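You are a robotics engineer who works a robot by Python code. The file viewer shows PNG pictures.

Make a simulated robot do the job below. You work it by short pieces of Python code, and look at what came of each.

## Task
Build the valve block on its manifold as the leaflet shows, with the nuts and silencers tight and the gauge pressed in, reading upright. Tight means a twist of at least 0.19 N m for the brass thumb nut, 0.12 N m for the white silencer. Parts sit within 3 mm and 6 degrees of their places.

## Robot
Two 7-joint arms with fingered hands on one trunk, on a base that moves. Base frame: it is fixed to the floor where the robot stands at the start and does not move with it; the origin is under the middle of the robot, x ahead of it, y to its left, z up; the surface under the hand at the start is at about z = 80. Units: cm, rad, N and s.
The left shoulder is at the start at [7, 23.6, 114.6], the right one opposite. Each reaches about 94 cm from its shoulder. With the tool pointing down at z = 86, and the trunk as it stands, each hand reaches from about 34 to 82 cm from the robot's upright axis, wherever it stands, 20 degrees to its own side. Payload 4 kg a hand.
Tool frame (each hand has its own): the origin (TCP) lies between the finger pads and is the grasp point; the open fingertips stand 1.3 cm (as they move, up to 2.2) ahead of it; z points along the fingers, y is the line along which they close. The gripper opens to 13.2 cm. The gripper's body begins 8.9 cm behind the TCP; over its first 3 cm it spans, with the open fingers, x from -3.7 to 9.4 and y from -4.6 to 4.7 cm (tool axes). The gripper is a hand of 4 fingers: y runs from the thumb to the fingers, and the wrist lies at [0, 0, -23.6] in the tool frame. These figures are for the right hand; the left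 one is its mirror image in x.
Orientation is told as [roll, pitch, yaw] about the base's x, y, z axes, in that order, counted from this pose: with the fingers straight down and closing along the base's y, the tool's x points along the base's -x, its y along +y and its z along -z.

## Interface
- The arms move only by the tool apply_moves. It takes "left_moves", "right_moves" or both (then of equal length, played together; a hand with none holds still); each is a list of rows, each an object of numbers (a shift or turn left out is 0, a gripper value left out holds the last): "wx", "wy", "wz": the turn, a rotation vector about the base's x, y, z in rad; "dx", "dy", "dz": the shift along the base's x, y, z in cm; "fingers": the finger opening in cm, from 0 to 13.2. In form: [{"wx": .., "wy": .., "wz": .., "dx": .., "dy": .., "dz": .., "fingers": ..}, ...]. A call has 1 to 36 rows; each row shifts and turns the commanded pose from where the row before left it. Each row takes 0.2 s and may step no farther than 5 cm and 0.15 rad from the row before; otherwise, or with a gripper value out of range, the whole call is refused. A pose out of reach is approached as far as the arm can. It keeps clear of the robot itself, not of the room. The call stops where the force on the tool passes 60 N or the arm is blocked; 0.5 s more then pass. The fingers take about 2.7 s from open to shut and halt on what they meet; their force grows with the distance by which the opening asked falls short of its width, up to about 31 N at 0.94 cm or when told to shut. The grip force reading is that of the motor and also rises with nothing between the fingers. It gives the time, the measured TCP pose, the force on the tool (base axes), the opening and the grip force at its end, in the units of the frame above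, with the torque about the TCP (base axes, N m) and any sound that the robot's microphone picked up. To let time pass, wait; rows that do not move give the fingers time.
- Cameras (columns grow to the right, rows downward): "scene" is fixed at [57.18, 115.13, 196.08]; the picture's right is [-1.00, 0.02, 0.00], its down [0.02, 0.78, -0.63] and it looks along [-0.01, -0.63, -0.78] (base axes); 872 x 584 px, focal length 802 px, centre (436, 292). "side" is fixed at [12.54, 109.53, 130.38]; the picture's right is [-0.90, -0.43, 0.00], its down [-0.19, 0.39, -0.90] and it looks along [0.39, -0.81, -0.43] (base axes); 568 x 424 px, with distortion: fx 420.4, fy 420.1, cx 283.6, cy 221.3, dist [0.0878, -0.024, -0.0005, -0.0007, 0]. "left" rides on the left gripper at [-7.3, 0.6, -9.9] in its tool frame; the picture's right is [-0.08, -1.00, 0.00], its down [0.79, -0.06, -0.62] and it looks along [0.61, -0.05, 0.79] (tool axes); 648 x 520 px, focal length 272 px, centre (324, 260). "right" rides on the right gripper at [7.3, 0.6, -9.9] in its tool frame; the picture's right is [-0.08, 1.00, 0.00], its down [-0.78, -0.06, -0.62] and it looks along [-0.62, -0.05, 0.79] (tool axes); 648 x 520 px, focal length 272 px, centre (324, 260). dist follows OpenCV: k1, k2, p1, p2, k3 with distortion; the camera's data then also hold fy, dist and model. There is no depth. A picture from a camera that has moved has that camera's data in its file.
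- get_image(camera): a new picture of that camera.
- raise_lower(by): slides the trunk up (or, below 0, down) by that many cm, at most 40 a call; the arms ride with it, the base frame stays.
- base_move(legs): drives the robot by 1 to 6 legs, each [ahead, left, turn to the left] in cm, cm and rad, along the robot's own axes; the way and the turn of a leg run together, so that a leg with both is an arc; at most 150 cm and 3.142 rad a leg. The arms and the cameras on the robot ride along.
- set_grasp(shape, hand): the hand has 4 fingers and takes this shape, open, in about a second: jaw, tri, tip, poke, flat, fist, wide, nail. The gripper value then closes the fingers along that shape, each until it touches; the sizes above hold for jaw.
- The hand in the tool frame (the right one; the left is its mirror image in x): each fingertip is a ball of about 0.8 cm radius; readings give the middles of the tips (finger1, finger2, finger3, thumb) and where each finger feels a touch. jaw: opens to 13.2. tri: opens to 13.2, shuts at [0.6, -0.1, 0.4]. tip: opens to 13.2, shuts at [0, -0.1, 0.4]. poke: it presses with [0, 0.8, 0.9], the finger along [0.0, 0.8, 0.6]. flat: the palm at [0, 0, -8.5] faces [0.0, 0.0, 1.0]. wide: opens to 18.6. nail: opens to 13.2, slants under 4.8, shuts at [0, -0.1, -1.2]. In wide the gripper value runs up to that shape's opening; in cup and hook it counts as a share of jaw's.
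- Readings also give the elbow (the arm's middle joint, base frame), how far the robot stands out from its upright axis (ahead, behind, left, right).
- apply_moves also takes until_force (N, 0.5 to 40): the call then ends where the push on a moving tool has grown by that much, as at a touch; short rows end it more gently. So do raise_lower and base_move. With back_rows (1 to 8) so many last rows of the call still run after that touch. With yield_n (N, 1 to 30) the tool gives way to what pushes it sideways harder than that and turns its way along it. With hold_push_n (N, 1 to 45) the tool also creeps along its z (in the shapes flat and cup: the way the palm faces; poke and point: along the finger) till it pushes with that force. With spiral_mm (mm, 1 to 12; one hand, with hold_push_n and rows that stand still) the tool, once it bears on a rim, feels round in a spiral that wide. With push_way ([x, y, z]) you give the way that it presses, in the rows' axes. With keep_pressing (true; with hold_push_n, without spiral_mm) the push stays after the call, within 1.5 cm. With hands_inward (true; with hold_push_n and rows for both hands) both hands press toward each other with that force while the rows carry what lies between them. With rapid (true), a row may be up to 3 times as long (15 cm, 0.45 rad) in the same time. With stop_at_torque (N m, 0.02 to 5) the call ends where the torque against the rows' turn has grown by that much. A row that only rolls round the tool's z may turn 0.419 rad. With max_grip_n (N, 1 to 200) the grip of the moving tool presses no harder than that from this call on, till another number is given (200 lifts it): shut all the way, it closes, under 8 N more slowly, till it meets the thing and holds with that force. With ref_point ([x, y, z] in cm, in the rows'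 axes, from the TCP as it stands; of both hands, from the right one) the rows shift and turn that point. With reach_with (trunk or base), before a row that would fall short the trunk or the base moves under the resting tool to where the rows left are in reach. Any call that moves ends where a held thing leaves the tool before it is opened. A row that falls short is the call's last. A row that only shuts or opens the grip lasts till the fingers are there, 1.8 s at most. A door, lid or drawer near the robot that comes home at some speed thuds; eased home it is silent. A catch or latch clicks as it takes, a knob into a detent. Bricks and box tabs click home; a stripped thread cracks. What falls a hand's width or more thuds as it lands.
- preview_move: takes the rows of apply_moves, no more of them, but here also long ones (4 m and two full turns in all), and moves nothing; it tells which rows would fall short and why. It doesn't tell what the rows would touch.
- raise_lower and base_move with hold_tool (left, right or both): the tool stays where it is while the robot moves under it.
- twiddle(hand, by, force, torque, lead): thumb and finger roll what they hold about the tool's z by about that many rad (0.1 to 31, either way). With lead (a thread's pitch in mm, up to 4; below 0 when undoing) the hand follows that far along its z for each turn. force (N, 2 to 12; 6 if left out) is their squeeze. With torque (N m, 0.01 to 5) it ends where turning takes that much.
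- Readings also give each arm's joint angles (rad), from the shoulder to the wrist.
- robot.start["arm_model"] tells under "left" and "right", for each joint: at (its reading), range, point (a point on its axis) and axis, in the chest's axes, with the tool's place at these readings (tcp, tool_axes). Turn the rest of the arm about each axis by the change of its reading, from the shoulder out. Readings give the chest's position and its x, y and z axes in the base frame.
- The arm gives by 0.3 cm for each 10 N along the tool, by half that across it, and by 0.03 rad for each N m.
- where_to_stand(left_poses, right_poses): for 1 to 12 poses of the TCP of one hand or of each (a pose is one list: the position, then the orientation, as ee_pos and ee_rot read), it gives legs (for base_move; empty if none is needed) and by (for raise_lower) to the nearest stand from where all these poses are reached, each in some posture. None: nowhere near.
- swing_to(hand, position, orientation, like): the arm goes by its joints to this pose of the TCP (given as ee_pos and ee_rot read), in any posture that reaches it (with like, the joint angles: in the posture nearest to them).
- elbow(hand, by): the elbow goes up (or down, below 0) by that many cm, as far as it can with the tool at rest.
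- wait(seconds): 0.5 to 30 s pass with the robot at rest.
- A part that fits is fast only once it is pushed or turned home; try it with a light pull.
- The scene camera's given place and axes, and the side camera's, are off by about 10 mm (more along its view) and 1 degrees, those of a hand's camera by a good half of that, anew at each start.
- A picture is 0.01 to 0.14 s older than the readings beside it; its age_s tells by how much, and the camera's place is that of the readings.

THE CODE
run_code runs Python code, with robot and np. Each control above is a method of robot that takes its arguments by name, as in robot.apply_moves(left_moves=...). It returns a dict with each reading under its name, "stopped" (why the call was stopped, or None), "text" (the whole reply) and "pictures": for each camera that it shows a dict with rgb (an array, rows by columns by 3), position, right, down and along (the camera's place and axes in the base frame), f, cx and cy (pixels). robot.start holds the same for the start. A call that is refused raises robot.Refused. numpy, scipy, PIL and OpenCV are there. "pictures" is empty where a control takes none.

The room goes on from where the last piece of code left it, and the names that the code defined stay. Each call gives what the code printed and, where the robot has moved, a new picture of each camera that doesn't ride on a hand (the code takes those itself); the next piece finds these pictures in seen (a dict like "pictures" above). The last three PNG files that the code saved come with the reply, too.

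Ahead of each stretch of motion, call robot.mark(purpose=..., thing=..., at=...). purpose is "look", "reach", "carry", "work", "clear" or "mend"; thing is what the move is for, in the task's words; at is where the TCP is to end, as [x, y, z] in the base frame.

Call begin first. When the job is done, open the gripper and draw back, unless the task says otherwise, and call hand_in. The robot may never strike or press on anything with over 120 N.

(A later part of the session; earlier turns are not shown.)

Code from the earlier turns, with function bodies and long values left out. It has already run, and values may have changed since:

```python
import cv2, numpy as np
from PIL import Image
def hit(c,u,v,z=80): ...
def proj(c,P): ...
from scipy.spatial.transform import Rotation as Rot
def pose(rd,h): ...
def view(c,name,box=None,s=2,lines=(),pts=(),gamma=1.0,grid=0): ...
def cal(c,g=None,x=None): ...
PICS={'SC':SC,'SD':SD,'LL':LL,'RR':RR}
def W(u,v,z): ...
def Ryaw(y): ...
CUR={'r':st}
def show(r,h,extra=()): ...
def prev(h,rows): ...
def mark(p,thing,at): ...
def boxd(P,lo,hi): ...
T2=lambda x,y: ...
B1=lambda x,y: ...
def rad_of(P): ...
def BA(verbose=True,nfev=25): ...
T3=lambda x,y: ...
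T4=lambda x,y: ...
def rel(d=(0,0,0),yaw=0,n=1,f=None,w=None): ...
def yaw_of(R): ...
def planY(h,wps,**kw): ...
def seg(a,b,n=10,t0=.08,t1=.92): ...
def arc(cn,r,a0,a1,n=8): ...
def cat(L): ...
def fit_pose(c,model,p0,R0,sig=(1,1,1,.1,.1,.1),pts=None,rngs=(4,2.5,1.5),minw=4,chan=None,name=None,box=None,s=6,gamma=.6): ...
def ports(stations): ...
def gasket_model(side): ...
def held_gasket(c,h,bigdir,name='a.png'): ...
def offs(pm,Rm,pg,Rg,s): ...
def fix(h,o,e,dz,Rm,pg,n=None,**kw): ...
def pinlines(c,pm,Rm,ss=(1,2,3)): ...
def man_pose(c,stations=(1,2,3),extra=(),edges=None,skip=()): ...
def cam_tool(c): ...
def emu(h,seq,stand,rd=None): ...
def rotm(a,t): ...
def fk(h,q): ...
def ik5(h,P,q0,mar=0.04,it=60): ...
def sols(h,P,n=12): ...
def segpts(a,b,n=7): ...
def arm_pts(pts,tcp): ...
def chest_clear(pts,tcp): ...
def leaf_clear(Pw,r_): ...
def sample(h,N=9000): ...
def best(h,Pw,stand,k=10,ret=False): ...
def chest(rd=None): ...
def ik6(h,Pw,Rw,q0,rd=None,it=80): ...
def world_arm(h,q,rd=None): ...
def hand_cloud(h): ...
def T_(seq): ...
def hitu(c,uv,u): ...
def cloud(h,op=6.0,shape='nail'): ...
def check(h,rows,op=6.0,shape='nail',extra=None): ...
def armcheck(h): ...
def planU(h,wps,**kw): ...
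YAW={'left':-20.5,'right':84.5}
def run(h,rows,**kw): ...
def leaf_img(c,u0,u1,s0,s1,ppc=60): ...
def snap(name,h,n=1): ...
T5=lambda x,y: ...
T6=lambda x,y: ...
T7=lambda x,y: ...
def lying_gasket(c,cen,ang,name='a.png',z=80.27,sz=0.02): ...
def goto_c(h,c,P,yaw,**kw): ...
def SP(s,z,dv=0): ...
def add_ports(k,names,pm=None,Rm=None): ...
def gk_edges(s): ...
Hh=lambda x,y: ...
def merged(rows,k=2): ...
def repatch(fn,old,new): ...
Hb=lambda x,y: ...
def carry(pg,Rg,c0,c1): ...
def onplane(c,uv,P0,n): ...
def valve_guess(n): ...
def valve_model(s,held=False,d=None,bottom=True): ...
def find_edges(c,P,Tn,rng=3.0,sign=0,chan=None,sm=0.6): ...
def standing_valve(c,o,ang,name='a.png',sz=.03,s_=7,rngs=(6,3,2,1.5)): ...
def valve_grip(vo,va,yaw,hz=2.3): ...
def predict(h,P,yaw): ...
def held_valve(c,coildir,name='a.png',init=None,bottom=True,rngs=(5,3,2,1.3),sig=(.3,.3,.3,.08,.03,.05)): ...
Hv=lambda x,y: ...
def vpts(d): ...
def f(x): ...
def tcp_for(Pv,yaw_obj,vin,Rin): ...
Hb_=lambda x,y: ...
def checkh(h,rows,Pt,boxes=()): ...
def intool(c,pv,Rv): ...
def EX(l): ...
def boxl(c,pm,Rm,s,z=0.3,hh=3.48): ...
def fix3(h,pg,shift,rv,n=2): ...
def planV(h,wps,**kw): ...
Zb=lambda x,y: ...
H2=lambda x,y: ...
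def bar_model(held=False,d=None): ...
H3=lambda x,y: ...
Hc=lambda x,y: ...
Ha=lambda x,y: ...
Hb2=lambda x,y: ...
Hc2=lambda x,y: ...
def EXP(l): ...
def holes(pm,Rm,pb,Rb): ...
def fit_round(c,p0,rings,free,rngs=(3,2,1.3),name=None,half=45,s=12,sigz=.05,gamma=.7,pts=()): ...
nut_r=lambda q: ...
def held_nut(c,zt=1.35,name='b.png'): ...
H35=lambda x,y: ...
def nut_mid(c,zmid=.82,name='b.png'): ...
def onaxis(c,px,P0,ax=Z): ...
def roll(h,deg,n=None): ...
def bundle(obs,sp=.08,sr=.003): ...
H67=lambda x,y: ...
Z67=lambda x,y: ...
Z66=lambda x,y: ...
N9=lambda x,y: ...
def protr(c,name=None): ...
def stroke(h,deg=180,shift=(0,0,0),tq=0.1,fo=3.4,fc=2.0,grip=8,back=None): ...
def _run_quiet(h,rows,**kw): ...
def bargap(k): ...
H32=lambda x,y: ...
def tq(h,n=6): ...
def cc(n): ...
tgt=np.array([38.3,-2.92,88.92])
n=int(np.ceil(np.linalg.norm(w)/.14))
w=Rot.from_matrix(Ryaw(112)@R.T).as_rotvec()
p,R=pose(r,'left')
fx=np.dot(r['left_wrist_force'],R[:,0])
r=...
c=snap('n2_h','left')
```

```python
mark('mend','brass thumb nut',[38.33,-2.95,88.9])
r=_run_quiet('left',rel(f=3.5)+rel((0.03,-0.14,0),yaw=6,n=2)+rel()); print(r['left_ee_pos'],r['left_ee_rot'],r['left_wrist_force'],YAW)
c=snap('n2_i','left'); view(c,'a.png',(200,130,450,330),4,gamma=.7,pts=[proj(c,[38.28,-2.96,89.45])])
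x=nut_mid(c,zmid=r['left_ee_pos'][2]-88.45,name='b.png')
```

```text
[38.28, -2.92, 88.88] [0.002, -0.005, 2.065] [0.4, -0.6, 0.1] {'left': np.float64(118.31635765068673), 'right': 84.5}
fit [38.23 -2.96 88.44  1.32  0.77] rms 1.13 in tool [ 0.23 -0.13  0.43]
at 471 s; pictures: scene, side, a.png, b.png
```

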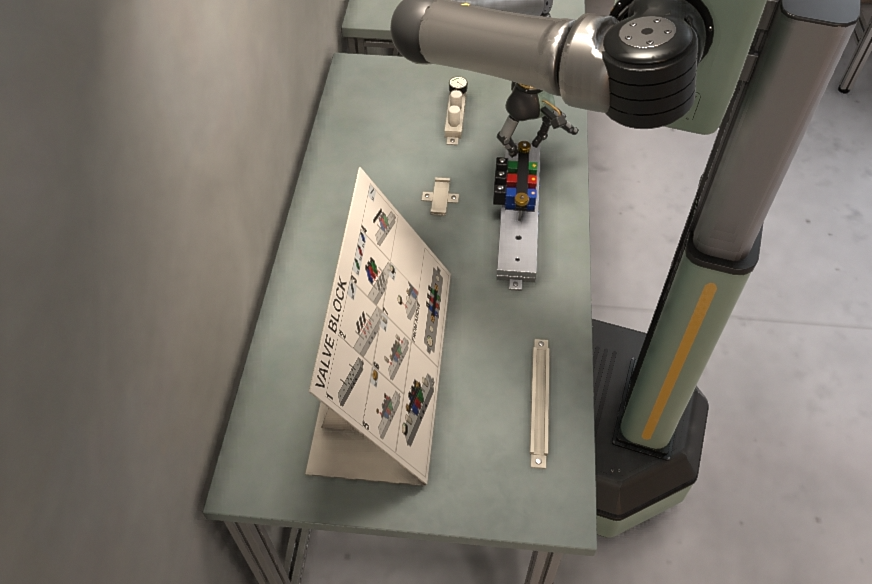

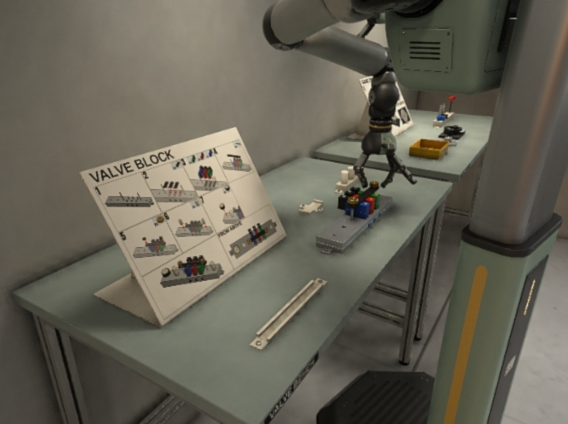

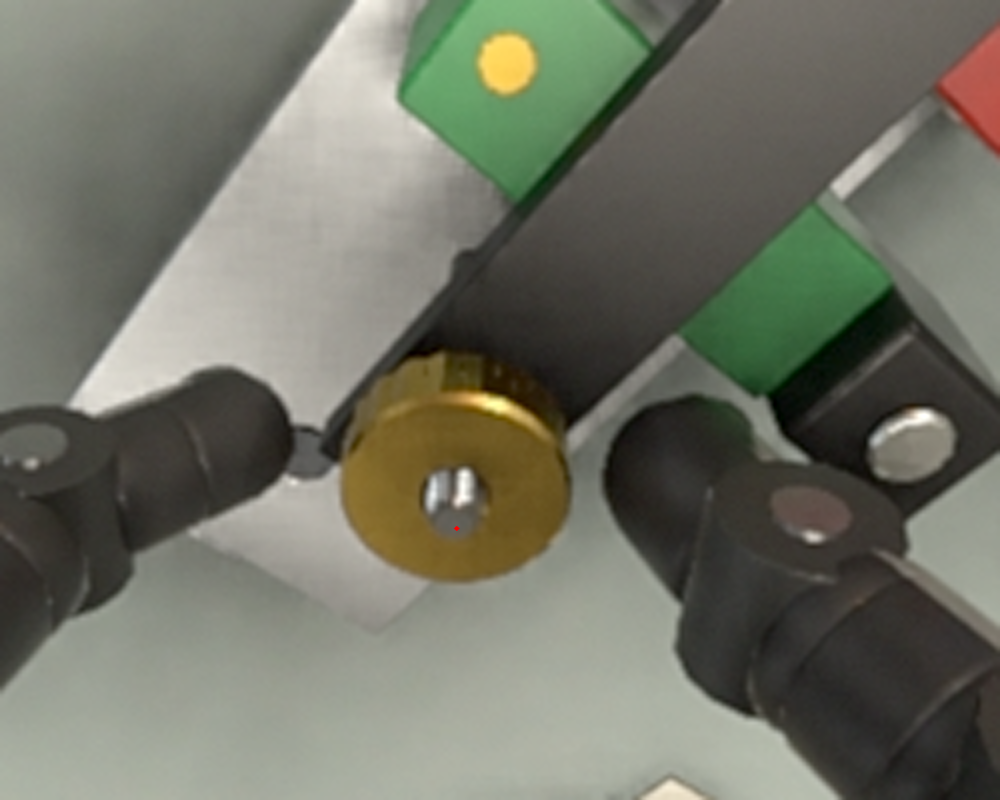

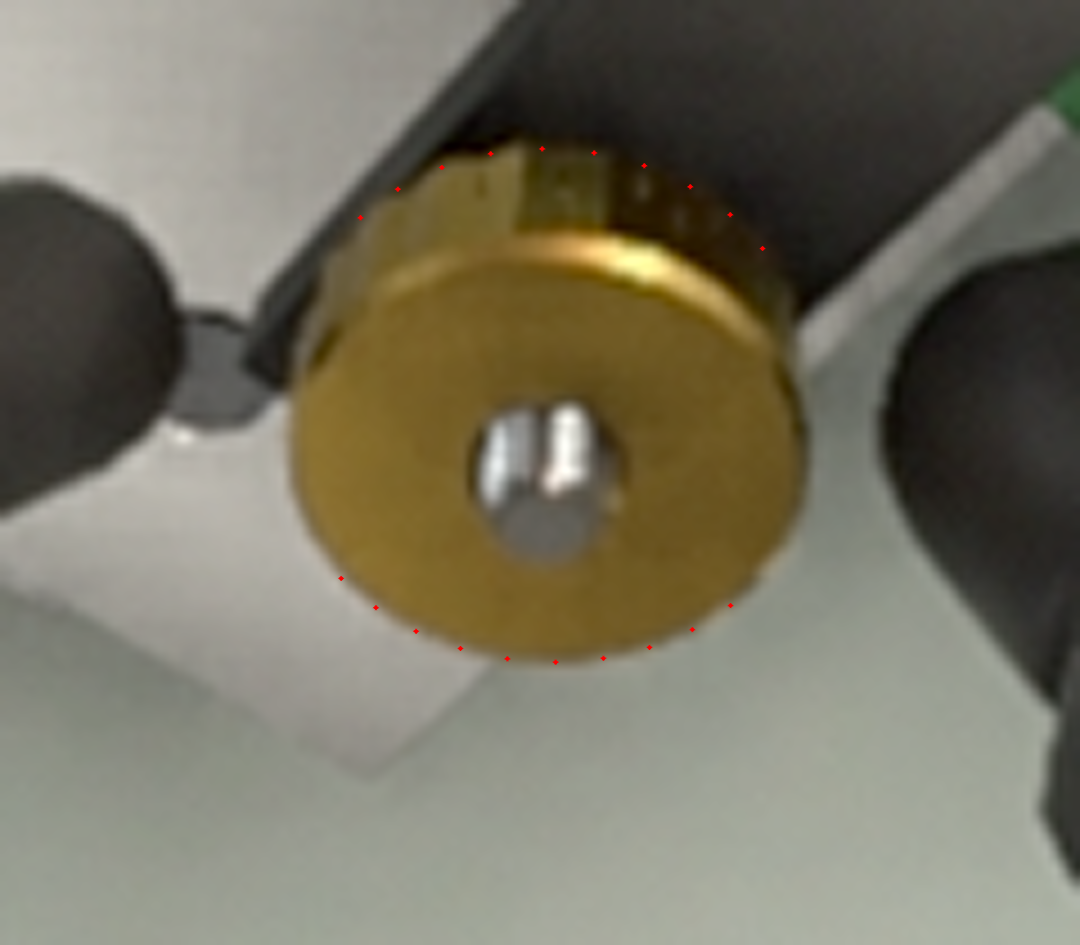

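```python
mark('work','brass thumb nut',[38.33,-2.92,88.95])
r=_run_quiet('left',rel((0.06,0.0,0.08),f=1.0),max_grip_n=13); print(r['left_ee_pos'],r['left_wrist_force'],r['left_ft_torque'],r['left_gripper_force'],r['left_opening'],r.get('left_touch'))
p,R=pose(r,'left'); fx=np.dot(r['left_wrist_force'],R[:,0]); print('fx',fx)
if abs(fx)<4:
    sh=-R[:,0]*np.clip(fx*0.04,-.25,.25); sh[2]=0
    r=run('left',rel(sh,yaw=-12,n=2)+rel(yaw=-46,n=8),stop_at_torque=0.34); print(YAW)
    T=tq('left',2)
c=snap('n2_j','left'); view(c,'a.png',(200,130,450,330),4,gamma=.7)
```

```text
[38.37, -2.78, 89.19] [-0.3, -0.5, 0.6] [0.01, 0.04, 0.04] 9.5 1.8 [None, [0.43, 1.75, 1.41], None, None]
fx 0.29537153137860905
stopped: None t 474.4 | ee_pos=[38.1, -3.24, 89.12] ee_rot=[0.008, 0.007, 1.053] wrist_force=[-4.5, -10.1, 0.9] ft_torque=[0.15, -0.01, 0.07] opening=1.36 gripper_force=13.1 joint angles=[1.475, -0.262, -2.03, 1.785, -1.152, -0.18, 0.298] elbow=[57.08, 14.65, 132.12]
  > left_touch: [-, [-0.03, 1.2, 0.45], -, [-0.1, -1.2, 0.28]]
  > left joints allow a turn about the tool's z of: [3.316, -2.793]
{'left': np.float64(60.32924722137896), 'right': 84.5}
[[ 0.07  0.04]
 [-0.01  0.02]] [0.06 0.01] [0.02 0.01]
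at 475 s; pictures: scene, side, a.png
```

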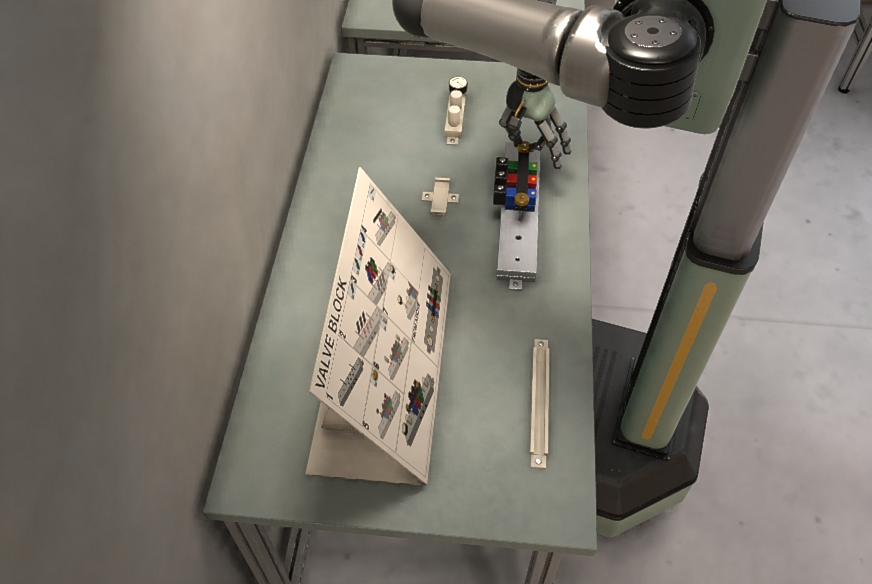

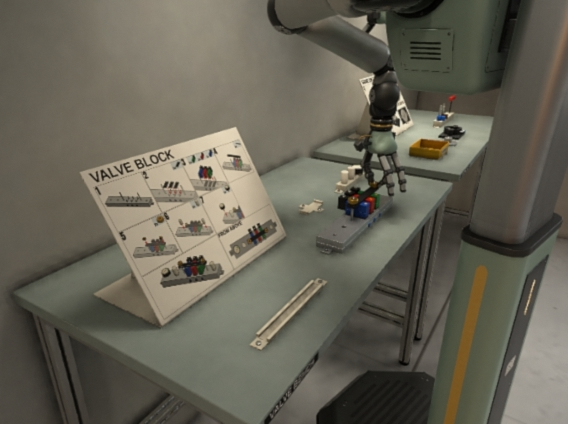

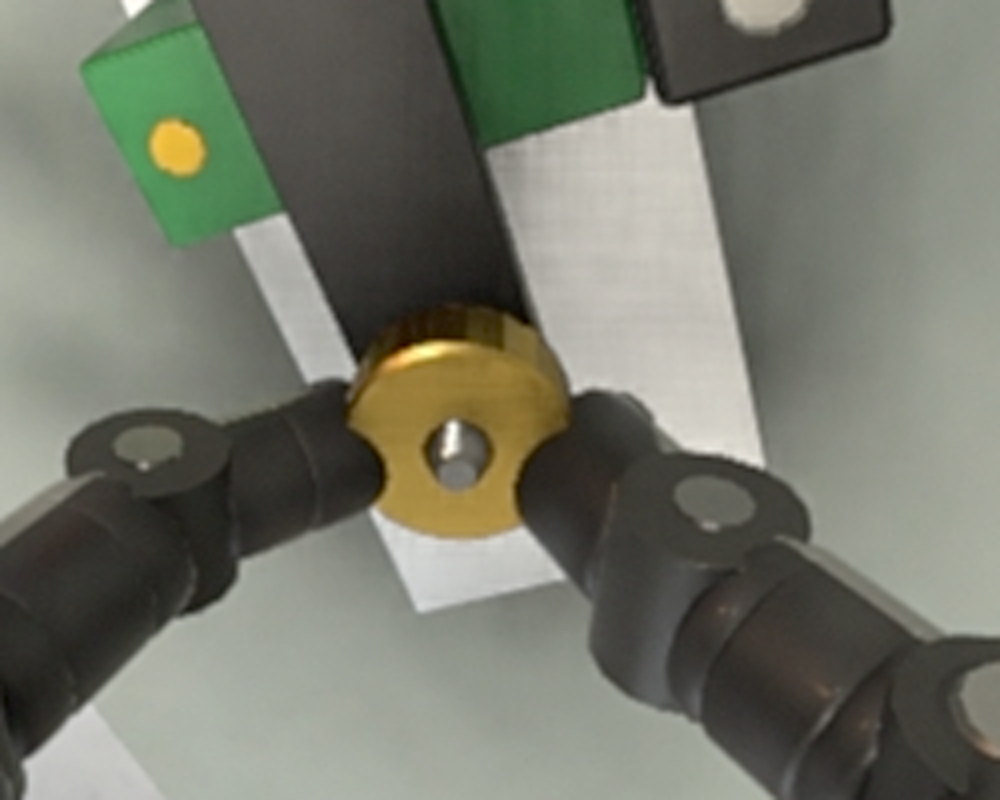

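```python
tips={'n2_a':(450,378),'n2_b':(467,517),'n2_c':(436,552),'n2_d':(450,508),'n2_e':(467,417),'n2_f':(360,507),'n2_g':(440,531),'n2_h':(444,567),'n2_i':(452,520),'n2_j':(457,470)}
from scipy.ndimage import map_coordinates
def getc(n):
    c=dict(PICS[n]); return cal(c)
def unwrap(c,tip,a0=-180,a1=180,R_=1.28):
    P=hit(c,200+tip[0]/4-.4,130+tip[1]/4-.4,89.45)
    A=np.radians(np.arange(a0,a1,.25))
    zs=np.linspace(89.0,87.7,60); rs=np.linspace(0.5,1.2,30)
    pts=np.concatenate([np.stack([P[0]+np.cos(A)[None]*rs[:,None],P[1]+np.sin(A)[None]*rs[:,None],np.full((len(rs),len(A)),89.0)],-1),np.stack([np.tile(P[0]+R_*np.cos(A),(len(zs),1)),np.tile(P[1]+R_*np.sin(A),(len(zs),1)),np.tile(zs[:,None],(1,len(A)))],-1)])
    q=proj(c,pts.reshape(-1,3)); im=np.stack([map_coordinates(c['rgb'][...,k].astype(float),[q[:,1],q[:,0]],order=3) for k in range(3)],-1).reshape(pts.shape)
    d=c['position']-P; a=np.arctan2(d[1],d[0]); vis=np.cos(A-a)>0.25; im[30:,~vis]=0
    return (255*np.clip(im/255,0,1)**.6).astype(np.uint8),P
out=[]
for n,tp in tips.items():
    im,P=unwrap(getc(n),tp,-60,260); print(n,P); im=im.copy(); cv2.putText(im,n,(5,60),0,.7,(255,255,255),1); out.append(im)
im=np.vstack(out)
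for k in range(0,im.shape[1],80): im[::6,k]=(0,255,255)
Image.fromarray(im).save('a.png')
```

```text
n2_a [38.28 -2.96 89.45]
n2_b [38.54 -2.92 89.45]
n2_c [38.27 -2.91 89.45]
n2_d [38.37 -2.92 89.45]
n2_e [38.28 -2.92 89.45]
n2_f [38.26 -2.84 89.45]
n2_g [38.33 -2.74 89.45]
n2_h [38.29 -2.8  89.45]
n2_i [38.18 -2.89 89.45]
n2_j [38.45 -2.98 89.45]
at 475 s; pictures: a.png
```

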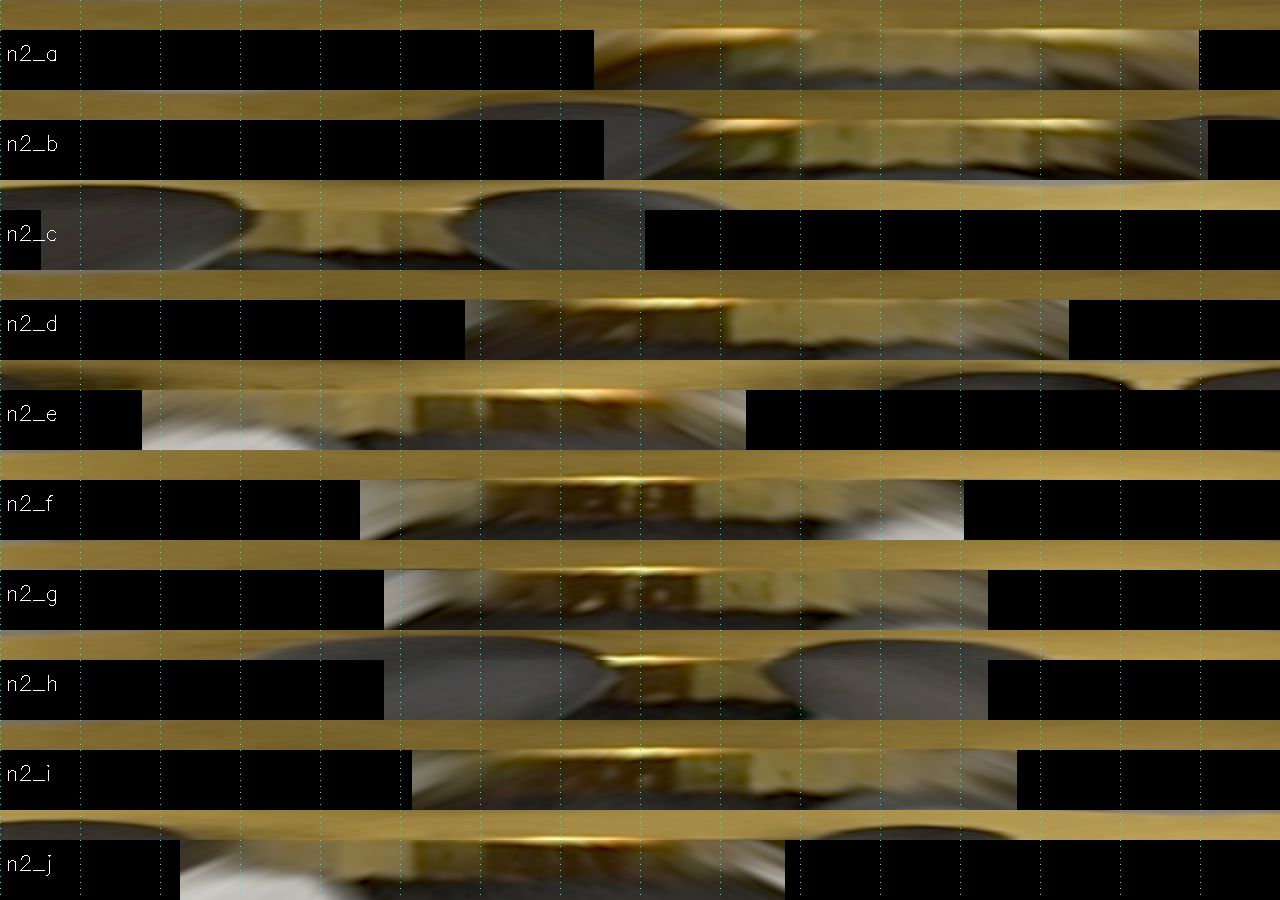

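```python
tips1={'n1_6':(470,510),'n1_7':(452,497),'n1_8':(437,497),'n1_9':(446,522),'n1_10':(443,497),'n1_11':(444,503),'n1_12':(443,502),'n1_13':(443,510)}
def protrusion(n,tip):
    c=getc(n); P=hit(c,200+tip[0]/4-.4,130+tip[1]/4-.4,89.45)
    d=c['position']-P; d[2]=0; d/=np.linalg.norm(d); e=np.cross([0,0,1],d)
    # profile of yellowness along the line through the axis, mapped to the plane z=89.0
    out=[]
    s=np.linspace(-2.0,2.6,921)
    prof=0
    for o in (-0.06,0,0.06):
        q=proj(c,np.array([P[0],P[1],89.0])+s[:,None]*d+o*e)
        im=np.stack([map_coordinates(c['rgb'][...,k].astype(float),[q[:,1],q[:,0]],order=3) for k in range(3)],-1)
        prof=prof+(im[:,0]-im[:,2])/3
    def edge(lo,hi,sg):
        g=np.gradient(prof)*sg; m=(s>lo)&(s<hi); g=np.where(m,np.maximum(g,0),0); g=np.where(g>g.max()*.4,g,0); return (g*s).sum()/g.sum()
    a=edge(-1.7,-0.9,1); b=edge(-0.8,-0.2,-1); cc_=edge(0.1,0.6,1)
    k=np.linalg.norm((c['position']-P)[:2])/(c['position'][2]-89.45)
    return a,b,cc_,k
for n,tp in list(tips1.items())+list(tips.items()):
    a,b,c_,k=protrusion(n,tp); print(n,'rim %.3f tip %.3f hole %.3f k %.2f | rim-hole %.3f'%(a,b,c_,k,c_-a),'| protr from rim %.3f from hole %.3f'%((1.27-(b-a)-0.21)/k,((c_-b)-0.37-0.21)/k))
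```

```text
n1_6 rim -1.415 tip -0.594 hole 0.250 k 0.76 | rim-hole 1.665 | protr from rim 0.313 from hole 0.345
n1_7 rim -1.330 tip -0.611 hole 0.305 k 0.75 | rim-hole 1.634 | protr from rim 0.453 from hole 0.445
n1_8 rim -1.238 tip -0.564 hole 0.359 k 0.76 | rim-hole 1.597 | protr from rim 0.511 from hole 0.454
n1_9 rim -1.336 tip -0.620 hole 0.352 k 0.78 | rim-hole 1.688 | protr from rim 0.440 from hole 0.501
n1_10 rim -1.301 tip -0.572 hole 0.381 k 0.74 | rim-hole 1.683 | protr from rim 0.444 from hole 0.501
n1_11 rim -1.222 tip -0.591 hole 0.386 k 0.76 | rim-hole 1.608 | protr from rim 0.566 from hole 0.524
n1_12 rim -1.220 tip -0.604 hole 0.357 k 0.76 | rim-hole 1.577 | protr from rim 0.587 from hole 0.503
n1_13 rim -1.233 tip -0.607 hole 0.390 k 0.77 | rim-hole 1.623 | protr from rim 0.562 from hole 0.540
n2_a rim -1.263 tip -0.489 hole 0.365 k 0.57 | rim-hole 1.628 | protr from rim 0.500 from hole 0.479
n2_b rim -1.238 tip -0.562 hole 0.389 k 0.75 | rim-hole 1.627 | protr from rim 0.510 from hole 0.493
n2_c rim -1.295 tip -0.632 hole 0.338 k 0.80 | rim-hole 1.633 | protr from rim 0.500 from hole 0.490
n2_d rim -1.229 tip -0.575 hole 0.385 k 0.75 | rim-hole 1.614 | protr from rim 0.545 from hole 0.510
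n2_e rim -1.244 tip -0.540 hole 0.384 k 0.66 | rim-hole 1.629 | protr from rim 0.536 from hole 0.519
n2_f rim -1.282 tip -0.599 hole 0.341 k 0.73 | rim-hole 1.623 | protr from rim 0.516 from hole 0.493
n2_g rim -1.231 tip -0.591 hole 0.359 k 0.77 | rim-hole 1.590 | protr from rim 0.544 from hole 0.479
n2_h rim -1.276 tip -0.647 hole 0.332 k 0.81 | rim-hole 1.608 | protr from rim 0.532 from hole 0.492
n2_i rim -1.233 tip -0.580 hole 0.378 k 0.75 | rim-hole 1.611 | protr from rim 0.542 from hole 0.503
n2_j rim -1.280 tip -0.601 hole 0.344 k 0.70 | rim-hole 1.625 | protr from rim 0.541 from hole 0.519
at 475 s; pictures: none, as the robot has not moved
```

```python
mark('work','brass thumb nut',[38.32,-2.9,89.2])
r=_run_quiet('left',rel(f=3.4)+rel((0,0.0,0.2),yaw=42,n=6)); print(r['left_ee_pos'],r['left_ee_rot'],YAW)
c=snap('n2_k','left'); view(c,'a.png',(200,130,450,330),4,gamma=.7,pts=[proj(c,[38.32,-2.89,89.45])])
x=nut_mid(c,zmid=r['left_ee_pos'][2]-88.45,name='b.png')
```

```text
[38.43, -3.02, 89.05] [0.006, -0.004, 1.786] {'left': np.float64(102.33163732190755), 'right': 84.5}
fit [38.48 -3.2  88.64  1.43 -0.25] rms 1.22 in tool [ 0.24 -0.06  0.6 ]
at 479 s; pictures: scene, side, a.png, b.png
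```

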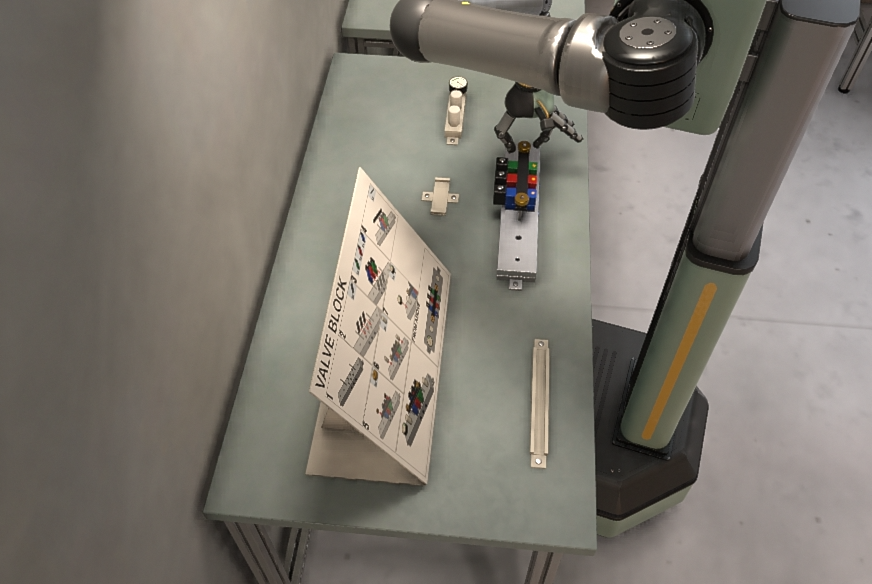

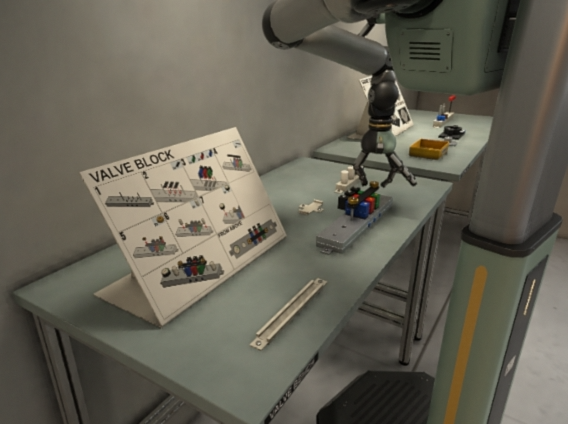

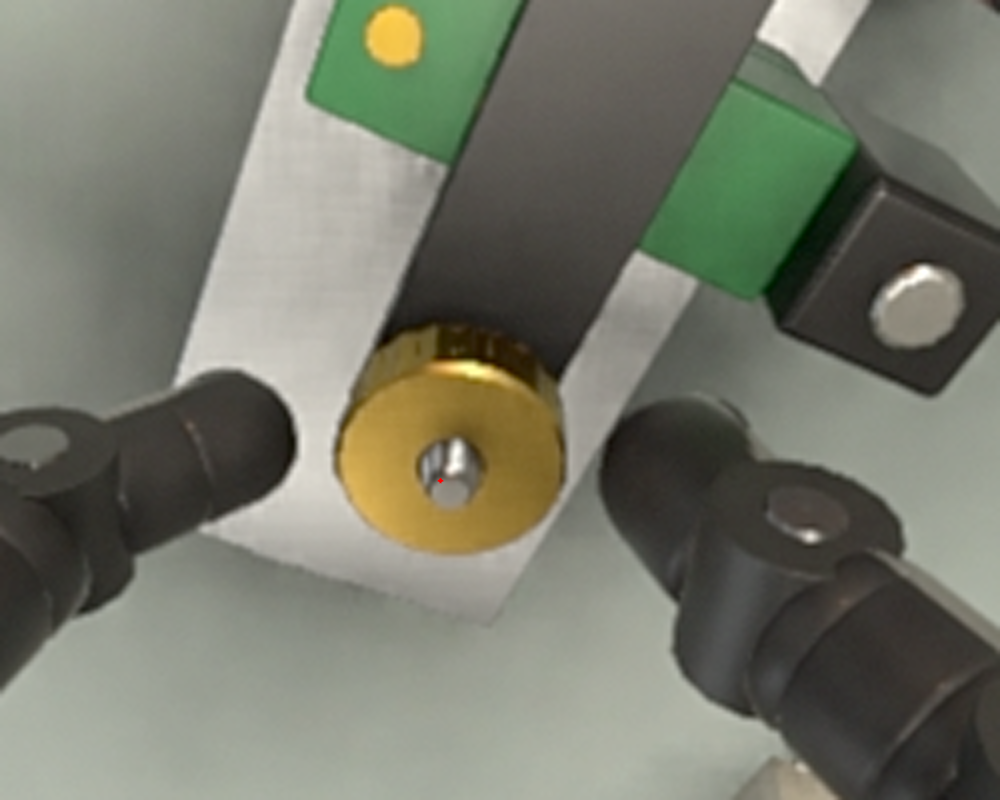

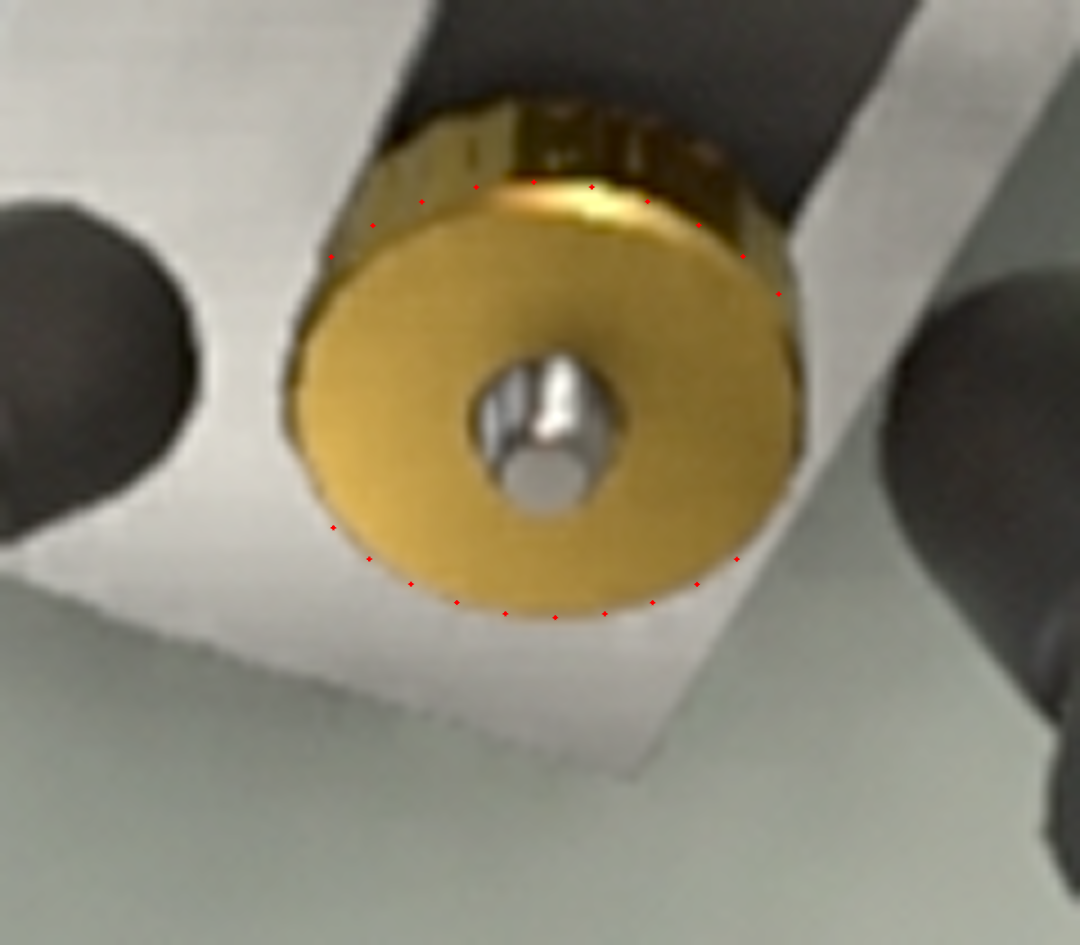

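```python
def rep(r,h='left'): print(r[h+'_ee_pos'],round(YAW[h]),'F',r[h+'_wrist_force'],'fx %.1f'%np.dot(r[h+'_wrist_force'],pose(r,h)[1][:,0]),'T',r[h+'_ft_torque'],r[h+'_gripper_force'],r[h+'_opening'],r.get(h+'_touch'),r['stopped'])
r=_run_quiet('left',rel((-0.03,0.14,0.03))+rel(f=1.0)+rel(yaw=-20,n=3),max_grip_n=18); rep(r)
for k in range(3):
    p,R=pose(r,'left'); fx=np.dot(r['left_wrist_force'],R[:,0])
    if r['left_ft_torque'][2]>0.26 or abs(fx)>7: break
    sh=-R[:,0]*np.clip(fx*0.05,-.25,.25); sh[2]=0
    r=_run_quiet('left',rel(sh,yaw=-16,n=2)); rep(r)
T=tq('left',2)
c=snap('n2_l','left'); view(c,'a.png',(200,130,450,330),4,gamma=.7)
```

```text
[38.34, -2.71, 89.16] 83 F [1.7, 0.6, -1.0] fx -0.8 T [0.03, 0.0, 0.26] 18.5 2.15 [None, [-0.07, 1.2, 0.36], None, [0.1, -1.3, 0.32]] None
[38.61, -2.46, 89.05] 66 F [3.5, 5.9, -0.2] fx -6.8 T [-0.02, -0.01, 0.13] 18.1 2.15 [None, [0.26, 1.2, 0.4], None, [0.3, -1.32, 0.34]] None
[38.51, -2.76, 89.12] 50 F [5.8, 7.1, 0.9] fx -9.2 T [0.01, 0.01, 0.06] 18.1 2.06 [None, [0.01, 1.29, 0.35], None, [0.01, -1.25, 0.25]] None
[[ 0.03  0.04]
 [ 0.04 -0.01]] [0.04 0.01] [0.01 0.03]
at 484 s; pictures: scene, side, a.png
```

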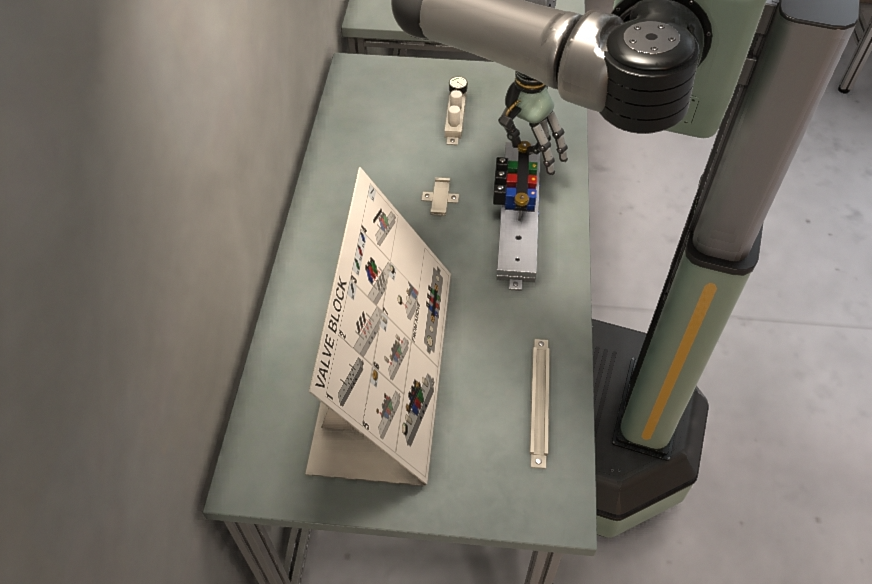

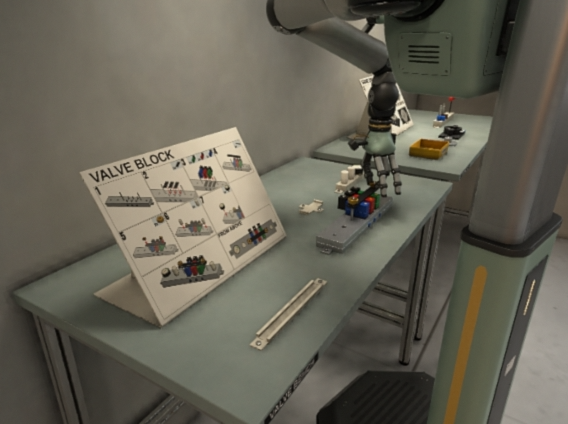

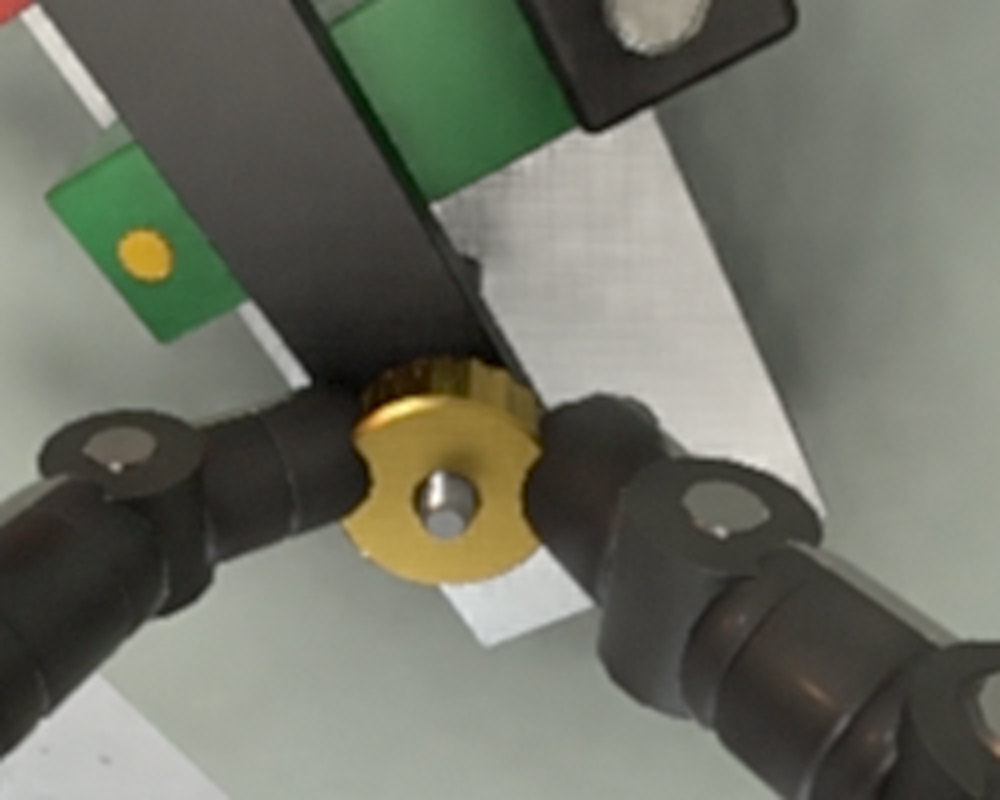

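```python
print(CUR['r']['text'][-900:])
tips['n2_k']=(450,491); tips['n2_l']=(446,520)
out=[]
for n in ['n2_c','n2_e','n2_j','n2_l','n2_f','n2_g','n2_i','n2_k','n2_d']:
    im,P=unwrap(getc(n),tips[n],-20,180); im=im[25:].copy(); im=cv2.resize(im,None,fx=1.8,fy=1.8,interpolation=cv2.INTER_CUBIC); cv2.putText(im,n,(5,60),0,.7,(255,255,255),1); out.append(im)
    a,b,c_,k=protrusion(n,tips[n]); print(n,'protr from rim %.3f from hole %.3f'%((1.27-(b-a)-0.21)/k,((c_-b)-0.37-0.21)/k))
im=np.vstack(out)
for k in range(0,im.shape[1],144): im[::6,k]=(0,255,255)
Image.fromarray(im).save('a.png')
```

```text
, -1.69, 0.26]]
left_touch: [-, [-0.02, 1.22, 0.28], -, [0.04, -1.22, 0.05]]
left_joint angles: [1.492, -0.269, -2.03, 1.791, -1.168, -0.164, 0.134]
left_elbow: [57.16, 14.24, 132.29]
right_ee_pos: [47.65, -30.51, 120.02]
right_ee_rot: [-0.005, 0.003, 1.476]
right_wrist_force: [0.6, -0.4, -1.3]
right_mean force: [0.32, 0.13, 0.02]
right_ft_torque: [-0.01, 0.0, -0.01]
right_opening: 6.59
right_gripper_force: 0.1
right_shape: nail
right_fingertips: [[2.27, 10.33, -1.18], [-0.06, 4.1, 0.08], [-2.27, 10.29, -1.19], [0.02, -4.3, 0.06]]
right_joint angles: [2.531, 0.927, -2.349, 2.002, -1.398, 0.483, -0.93]
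right_elbow: [18.87, -36.67, 153.63]
trunk travel left (down, up): [-84.0, 10.0]
robot x, y, heading: [16.34, 17.08, -0.362]
stands out: [54.3, 28.8, 30.5, 58.5]
chest position: [16.35, 17.29, 136.16]
chest axes: [[0.9367, -0.3502, -0.0033], [0.3502, 0.9367, 0.0008], [0.0028, -0.0019, 1.0]]
n2_c protr from rim 0.500 from hole 0.490
n2_e protr from rim 0.536 from hole 0.519
n2_j protr from rim 0.541 from hole 0.519
n2_l protr from rim 0.531 from hole 0.510
n2_f protr from rim 0.516 from hole 0.493
n2_g protr from rim 0.544 from hole 0.479
n2_i protr from rim 0.542 from hole 0.503
n2_k protr from rim 0.529 from hole 0.553
n2_d protr from rim 0.545 from hole 0.510
at 484 s; pictures: a.png
```

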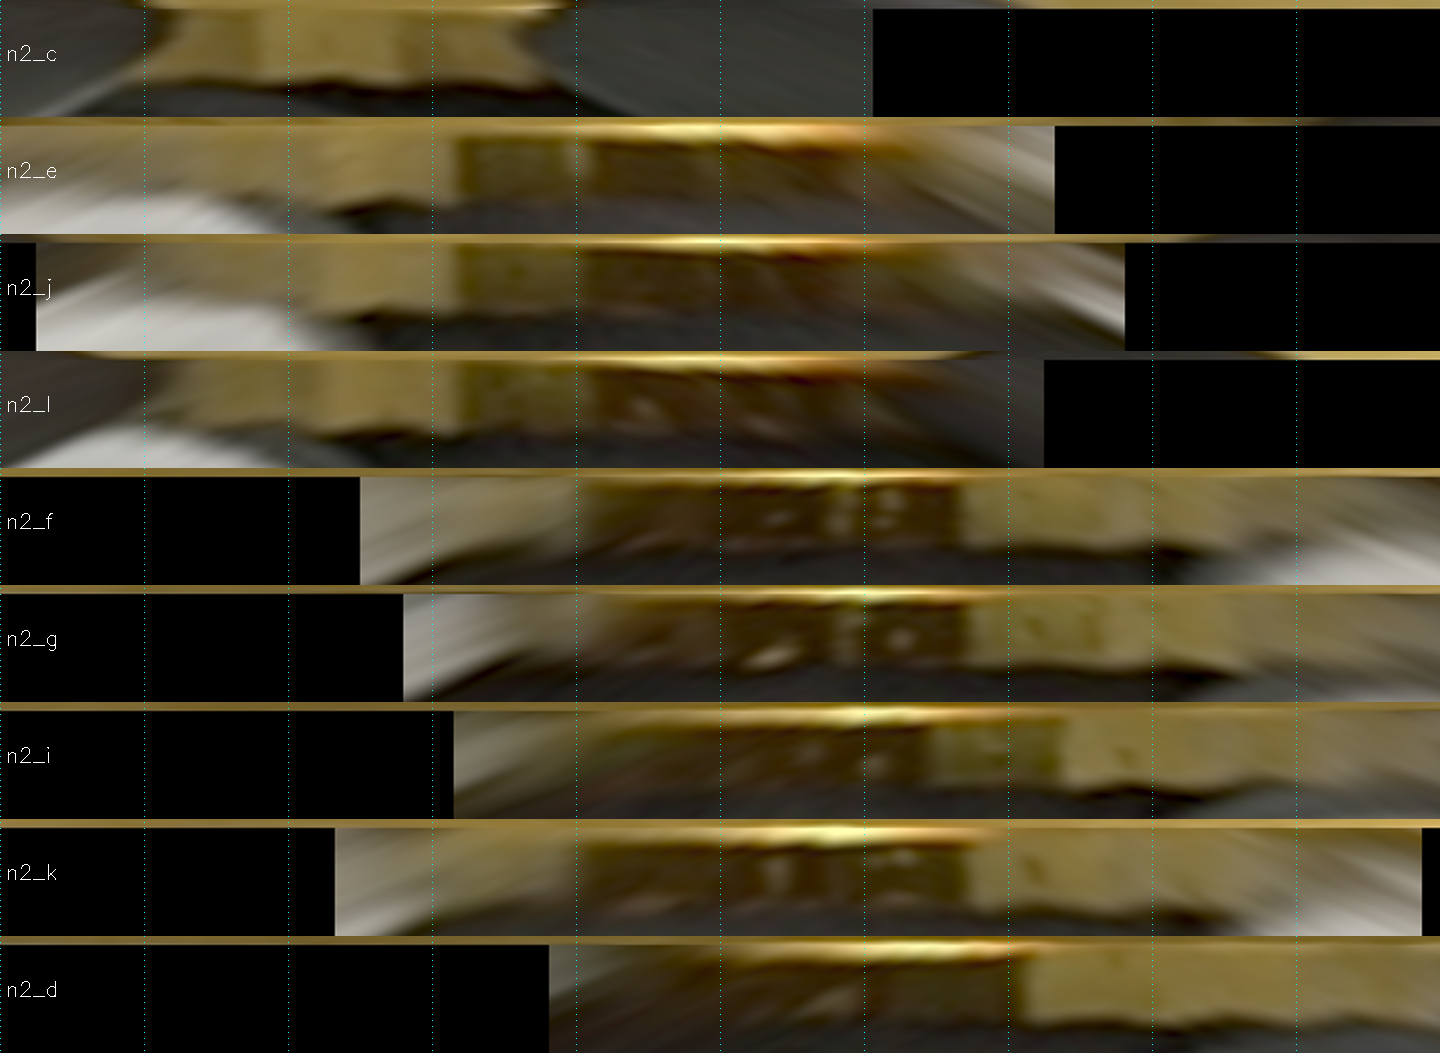

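```python
LOG=[]
def upd(r):
    CUR['r']=r; LOG.append(r['text'])
    known=('t:','left_','right_','trunk travel','robot x','stands out','chest ','left joints','right joints','stopped')
    ex=[l for l in r['text'].split('\n') if l.strip() and not l.startswith(known)]
    if ex: import sys; sys.__stdout__ and None; EXTRA.append((r.get('t'),ex))
    return r
EXTRA=[]
p,R=pose(CUR['r'],'left')
for yend in (50,83,120,0):
    rows=planV('left',[(p+[0,0,3.2],None),(W(12,41,94.5),50+(yend-50)*.2),(W(28,44,93.5),50+(yend-50)*.6),(W(45,45.0,90),yend),(W(62,41,89),yend)])
    print(yend,len(rows)); check('left',rows[3:] if False else rows,op=3.6,shape='nail'); prev('left',rows)
```

```text
50 21
clear {'leaf': (6.1, 14), 'wall': (34.2, 14), 'stud': (2.1, 1), 'man': (7.1, 1)}
21 rows: every row is in reach
left fingertips at the last pose, as now bent (base frame): [[43.3, 63.3, 88.6], [46.7, 57.4, 88.8], [40.3, 59.7, 88.7], [49.1, 55.4, 88.9]]
83 21
clear {'leaf': (5.8, 14), 'wall': (33.3, 14), 'stud': (2.1, 1), 'man': (7.1, 1)}
21 rows: every row is in reach
left fingertips at the last pose, as now bent (base frame): [[40.3, 59.7, 88.6], [46.4, 56.7, 88.8], [39.8, 55.1, 88.7], [49.5, 56.3, 88.9]]
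120 21
clear {'leaf': (6.1, 14), 'wall': (33.9, 13), 'stud': (2.1, 1), 'man': (7.1, 1)}
21 rows: every row is in reach
left fingertips at the last pose, as now bent (base frame): [[39.9, 54.6, 88.6], [46.6, 55.8, 88.8], [42.2, 50.6, 88.7], [49.3, 57.3, 88.9]]
0 21
clear {'leaf': (6.5, 15), 'wall': (31.0, 14), 'stud': (2.1, 1), 'man': (7.1, 1)}
21 rows: every row is in reach
left fingertips at the last pose, as now bent (base frame): [[50.1, 64.3, 88.6], [47.8, 57.9, 88.8], [45.5, 64.3, 88.7], [47.8, 54.8, 88.9]]
at 484 s; pictures: scene, side
```

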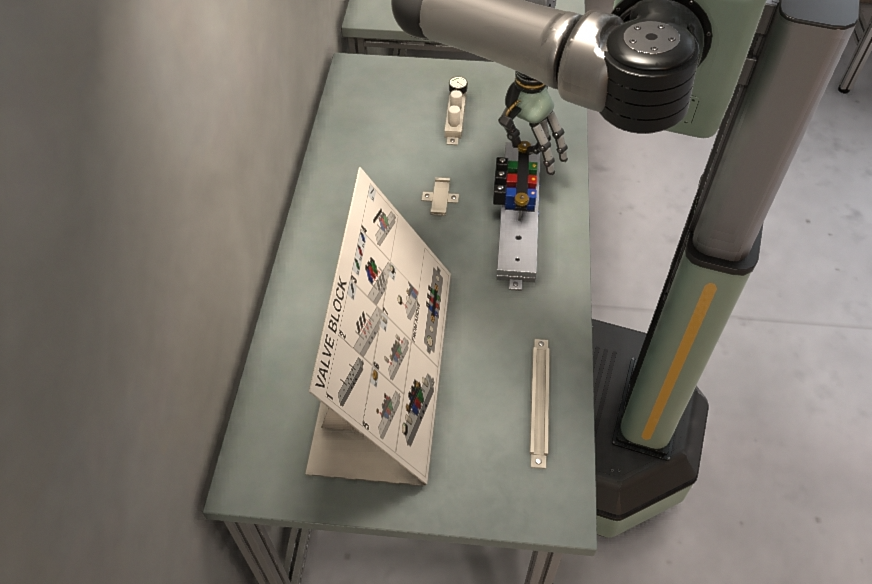

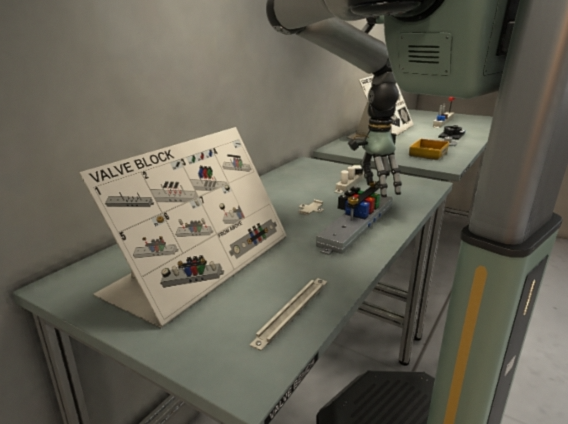

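```python
mark('clear','brass thumb nut',W(62,41,89))
r=_run_quiet('left',rel(f=3.8)); rep(r)
SA=np.array([51.6,-17.7,85.8]); SB=np.array([50.97,-22.7,85.8])
mark('reach','white silencer',SA+[0,0,4.5])
r=upd(robot.set_grasp(shape='tip',hand='right'))
p,R=pose(CUR['r'],'left')
rl=planV('left',[(p+[0,0,3.4],None),(W(12,41,94.5),56),(W(28,44,93.5),70),(W(45,45.0,90),83),(W(62,41,89),83)])
rr=planV('right',[(SA+[-0.5,-3,14],None),(SA+[0,0,4.8],83)],f=4.4,n=len(rl))
print(len(rl),len(rr)); print(robot.preview_move(left_moves=rl,right_moves=rr)['text'])
r=upd(robot.apply_moves(left_moves=rl,right_moves=rr)); YAW['left']=83; YAW['right']=83
show(r,'left'); show(r,'right'); armcheck('left')
c=snap('sA_0','right'); view(c,'a.png',None,2,gamma=.8,pts=[proj(c,SA),proj(c,SB),proj(c,[50.33,-28.18,84.6])])
```

```text
[38.5, -2.72, 89.16] 50 F [-0.6, 1.0, 0.0] fx -0.4 T [0.02, 0.0, 0.02] 0.0 3.79 None None
21 21
every row is in reach
left fingertips at the last pose, as now bent (base frame): [[37.9, 59.9, 90.1], [45.1, 56.8, 88.5], [37.6, 55.3, 90.0], [50.5, 56.1, 88.6]]
right fingertips at the last pose, as now bent (base frame): [[41.1, -18.6, 91.8], [44.2, -16.7, 90.0], [41.6, -14.0, 91.8], [58.8, -18.5, 90.1]]
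stopped: None t 493.2 | ee_pos=[47.56, 56.58, 89.0] ee_rot=[0.0, 0.01, 1.451] wrist_force=[0.6, -0.3, -0.3] ft_torque=[-0.03, 0.0, 0.0] opening=3.85 gripper_force=0.1 joint angles=[1.292, 1.99, -2.1, 2.258, -0.848, -0.36, -1.237] elbow=[31.32, 71.75, 138.38]
  > left joints allow a turn about the tool's z of: [1.745, -4.363]
  > right joints allow a turn about the tool's z of: [3.665, -2.443]
stopped: None t 493.2 | ee_pos=[51.54, -17.5, 90.51] ee_rot=[0.002, 0.003, 1.448] wrist_force=[0.2, -0.3, 0.1] ft_torque=[0.03, 0.03, 0.01] opening=4.37 gripper_force=0.1 joint angles=[1.646, 0.644, -2.173, 1.901, -1.026, -0.119, -0.599] elbow=[35.05, -35.11, 137.03]
  > left joints allow a turn about the tool's z of: [1.745, -4.363]
  > right joints allow a turn about the tool's z of: [3.665, -2.443]
arm: leaf 20.6 wall 39.8 elbow [ 75.09  22.82 138.32] j5 [ 64.65  41.53 120.  ]
at 493 s; pictures: scene, side, a.png
```

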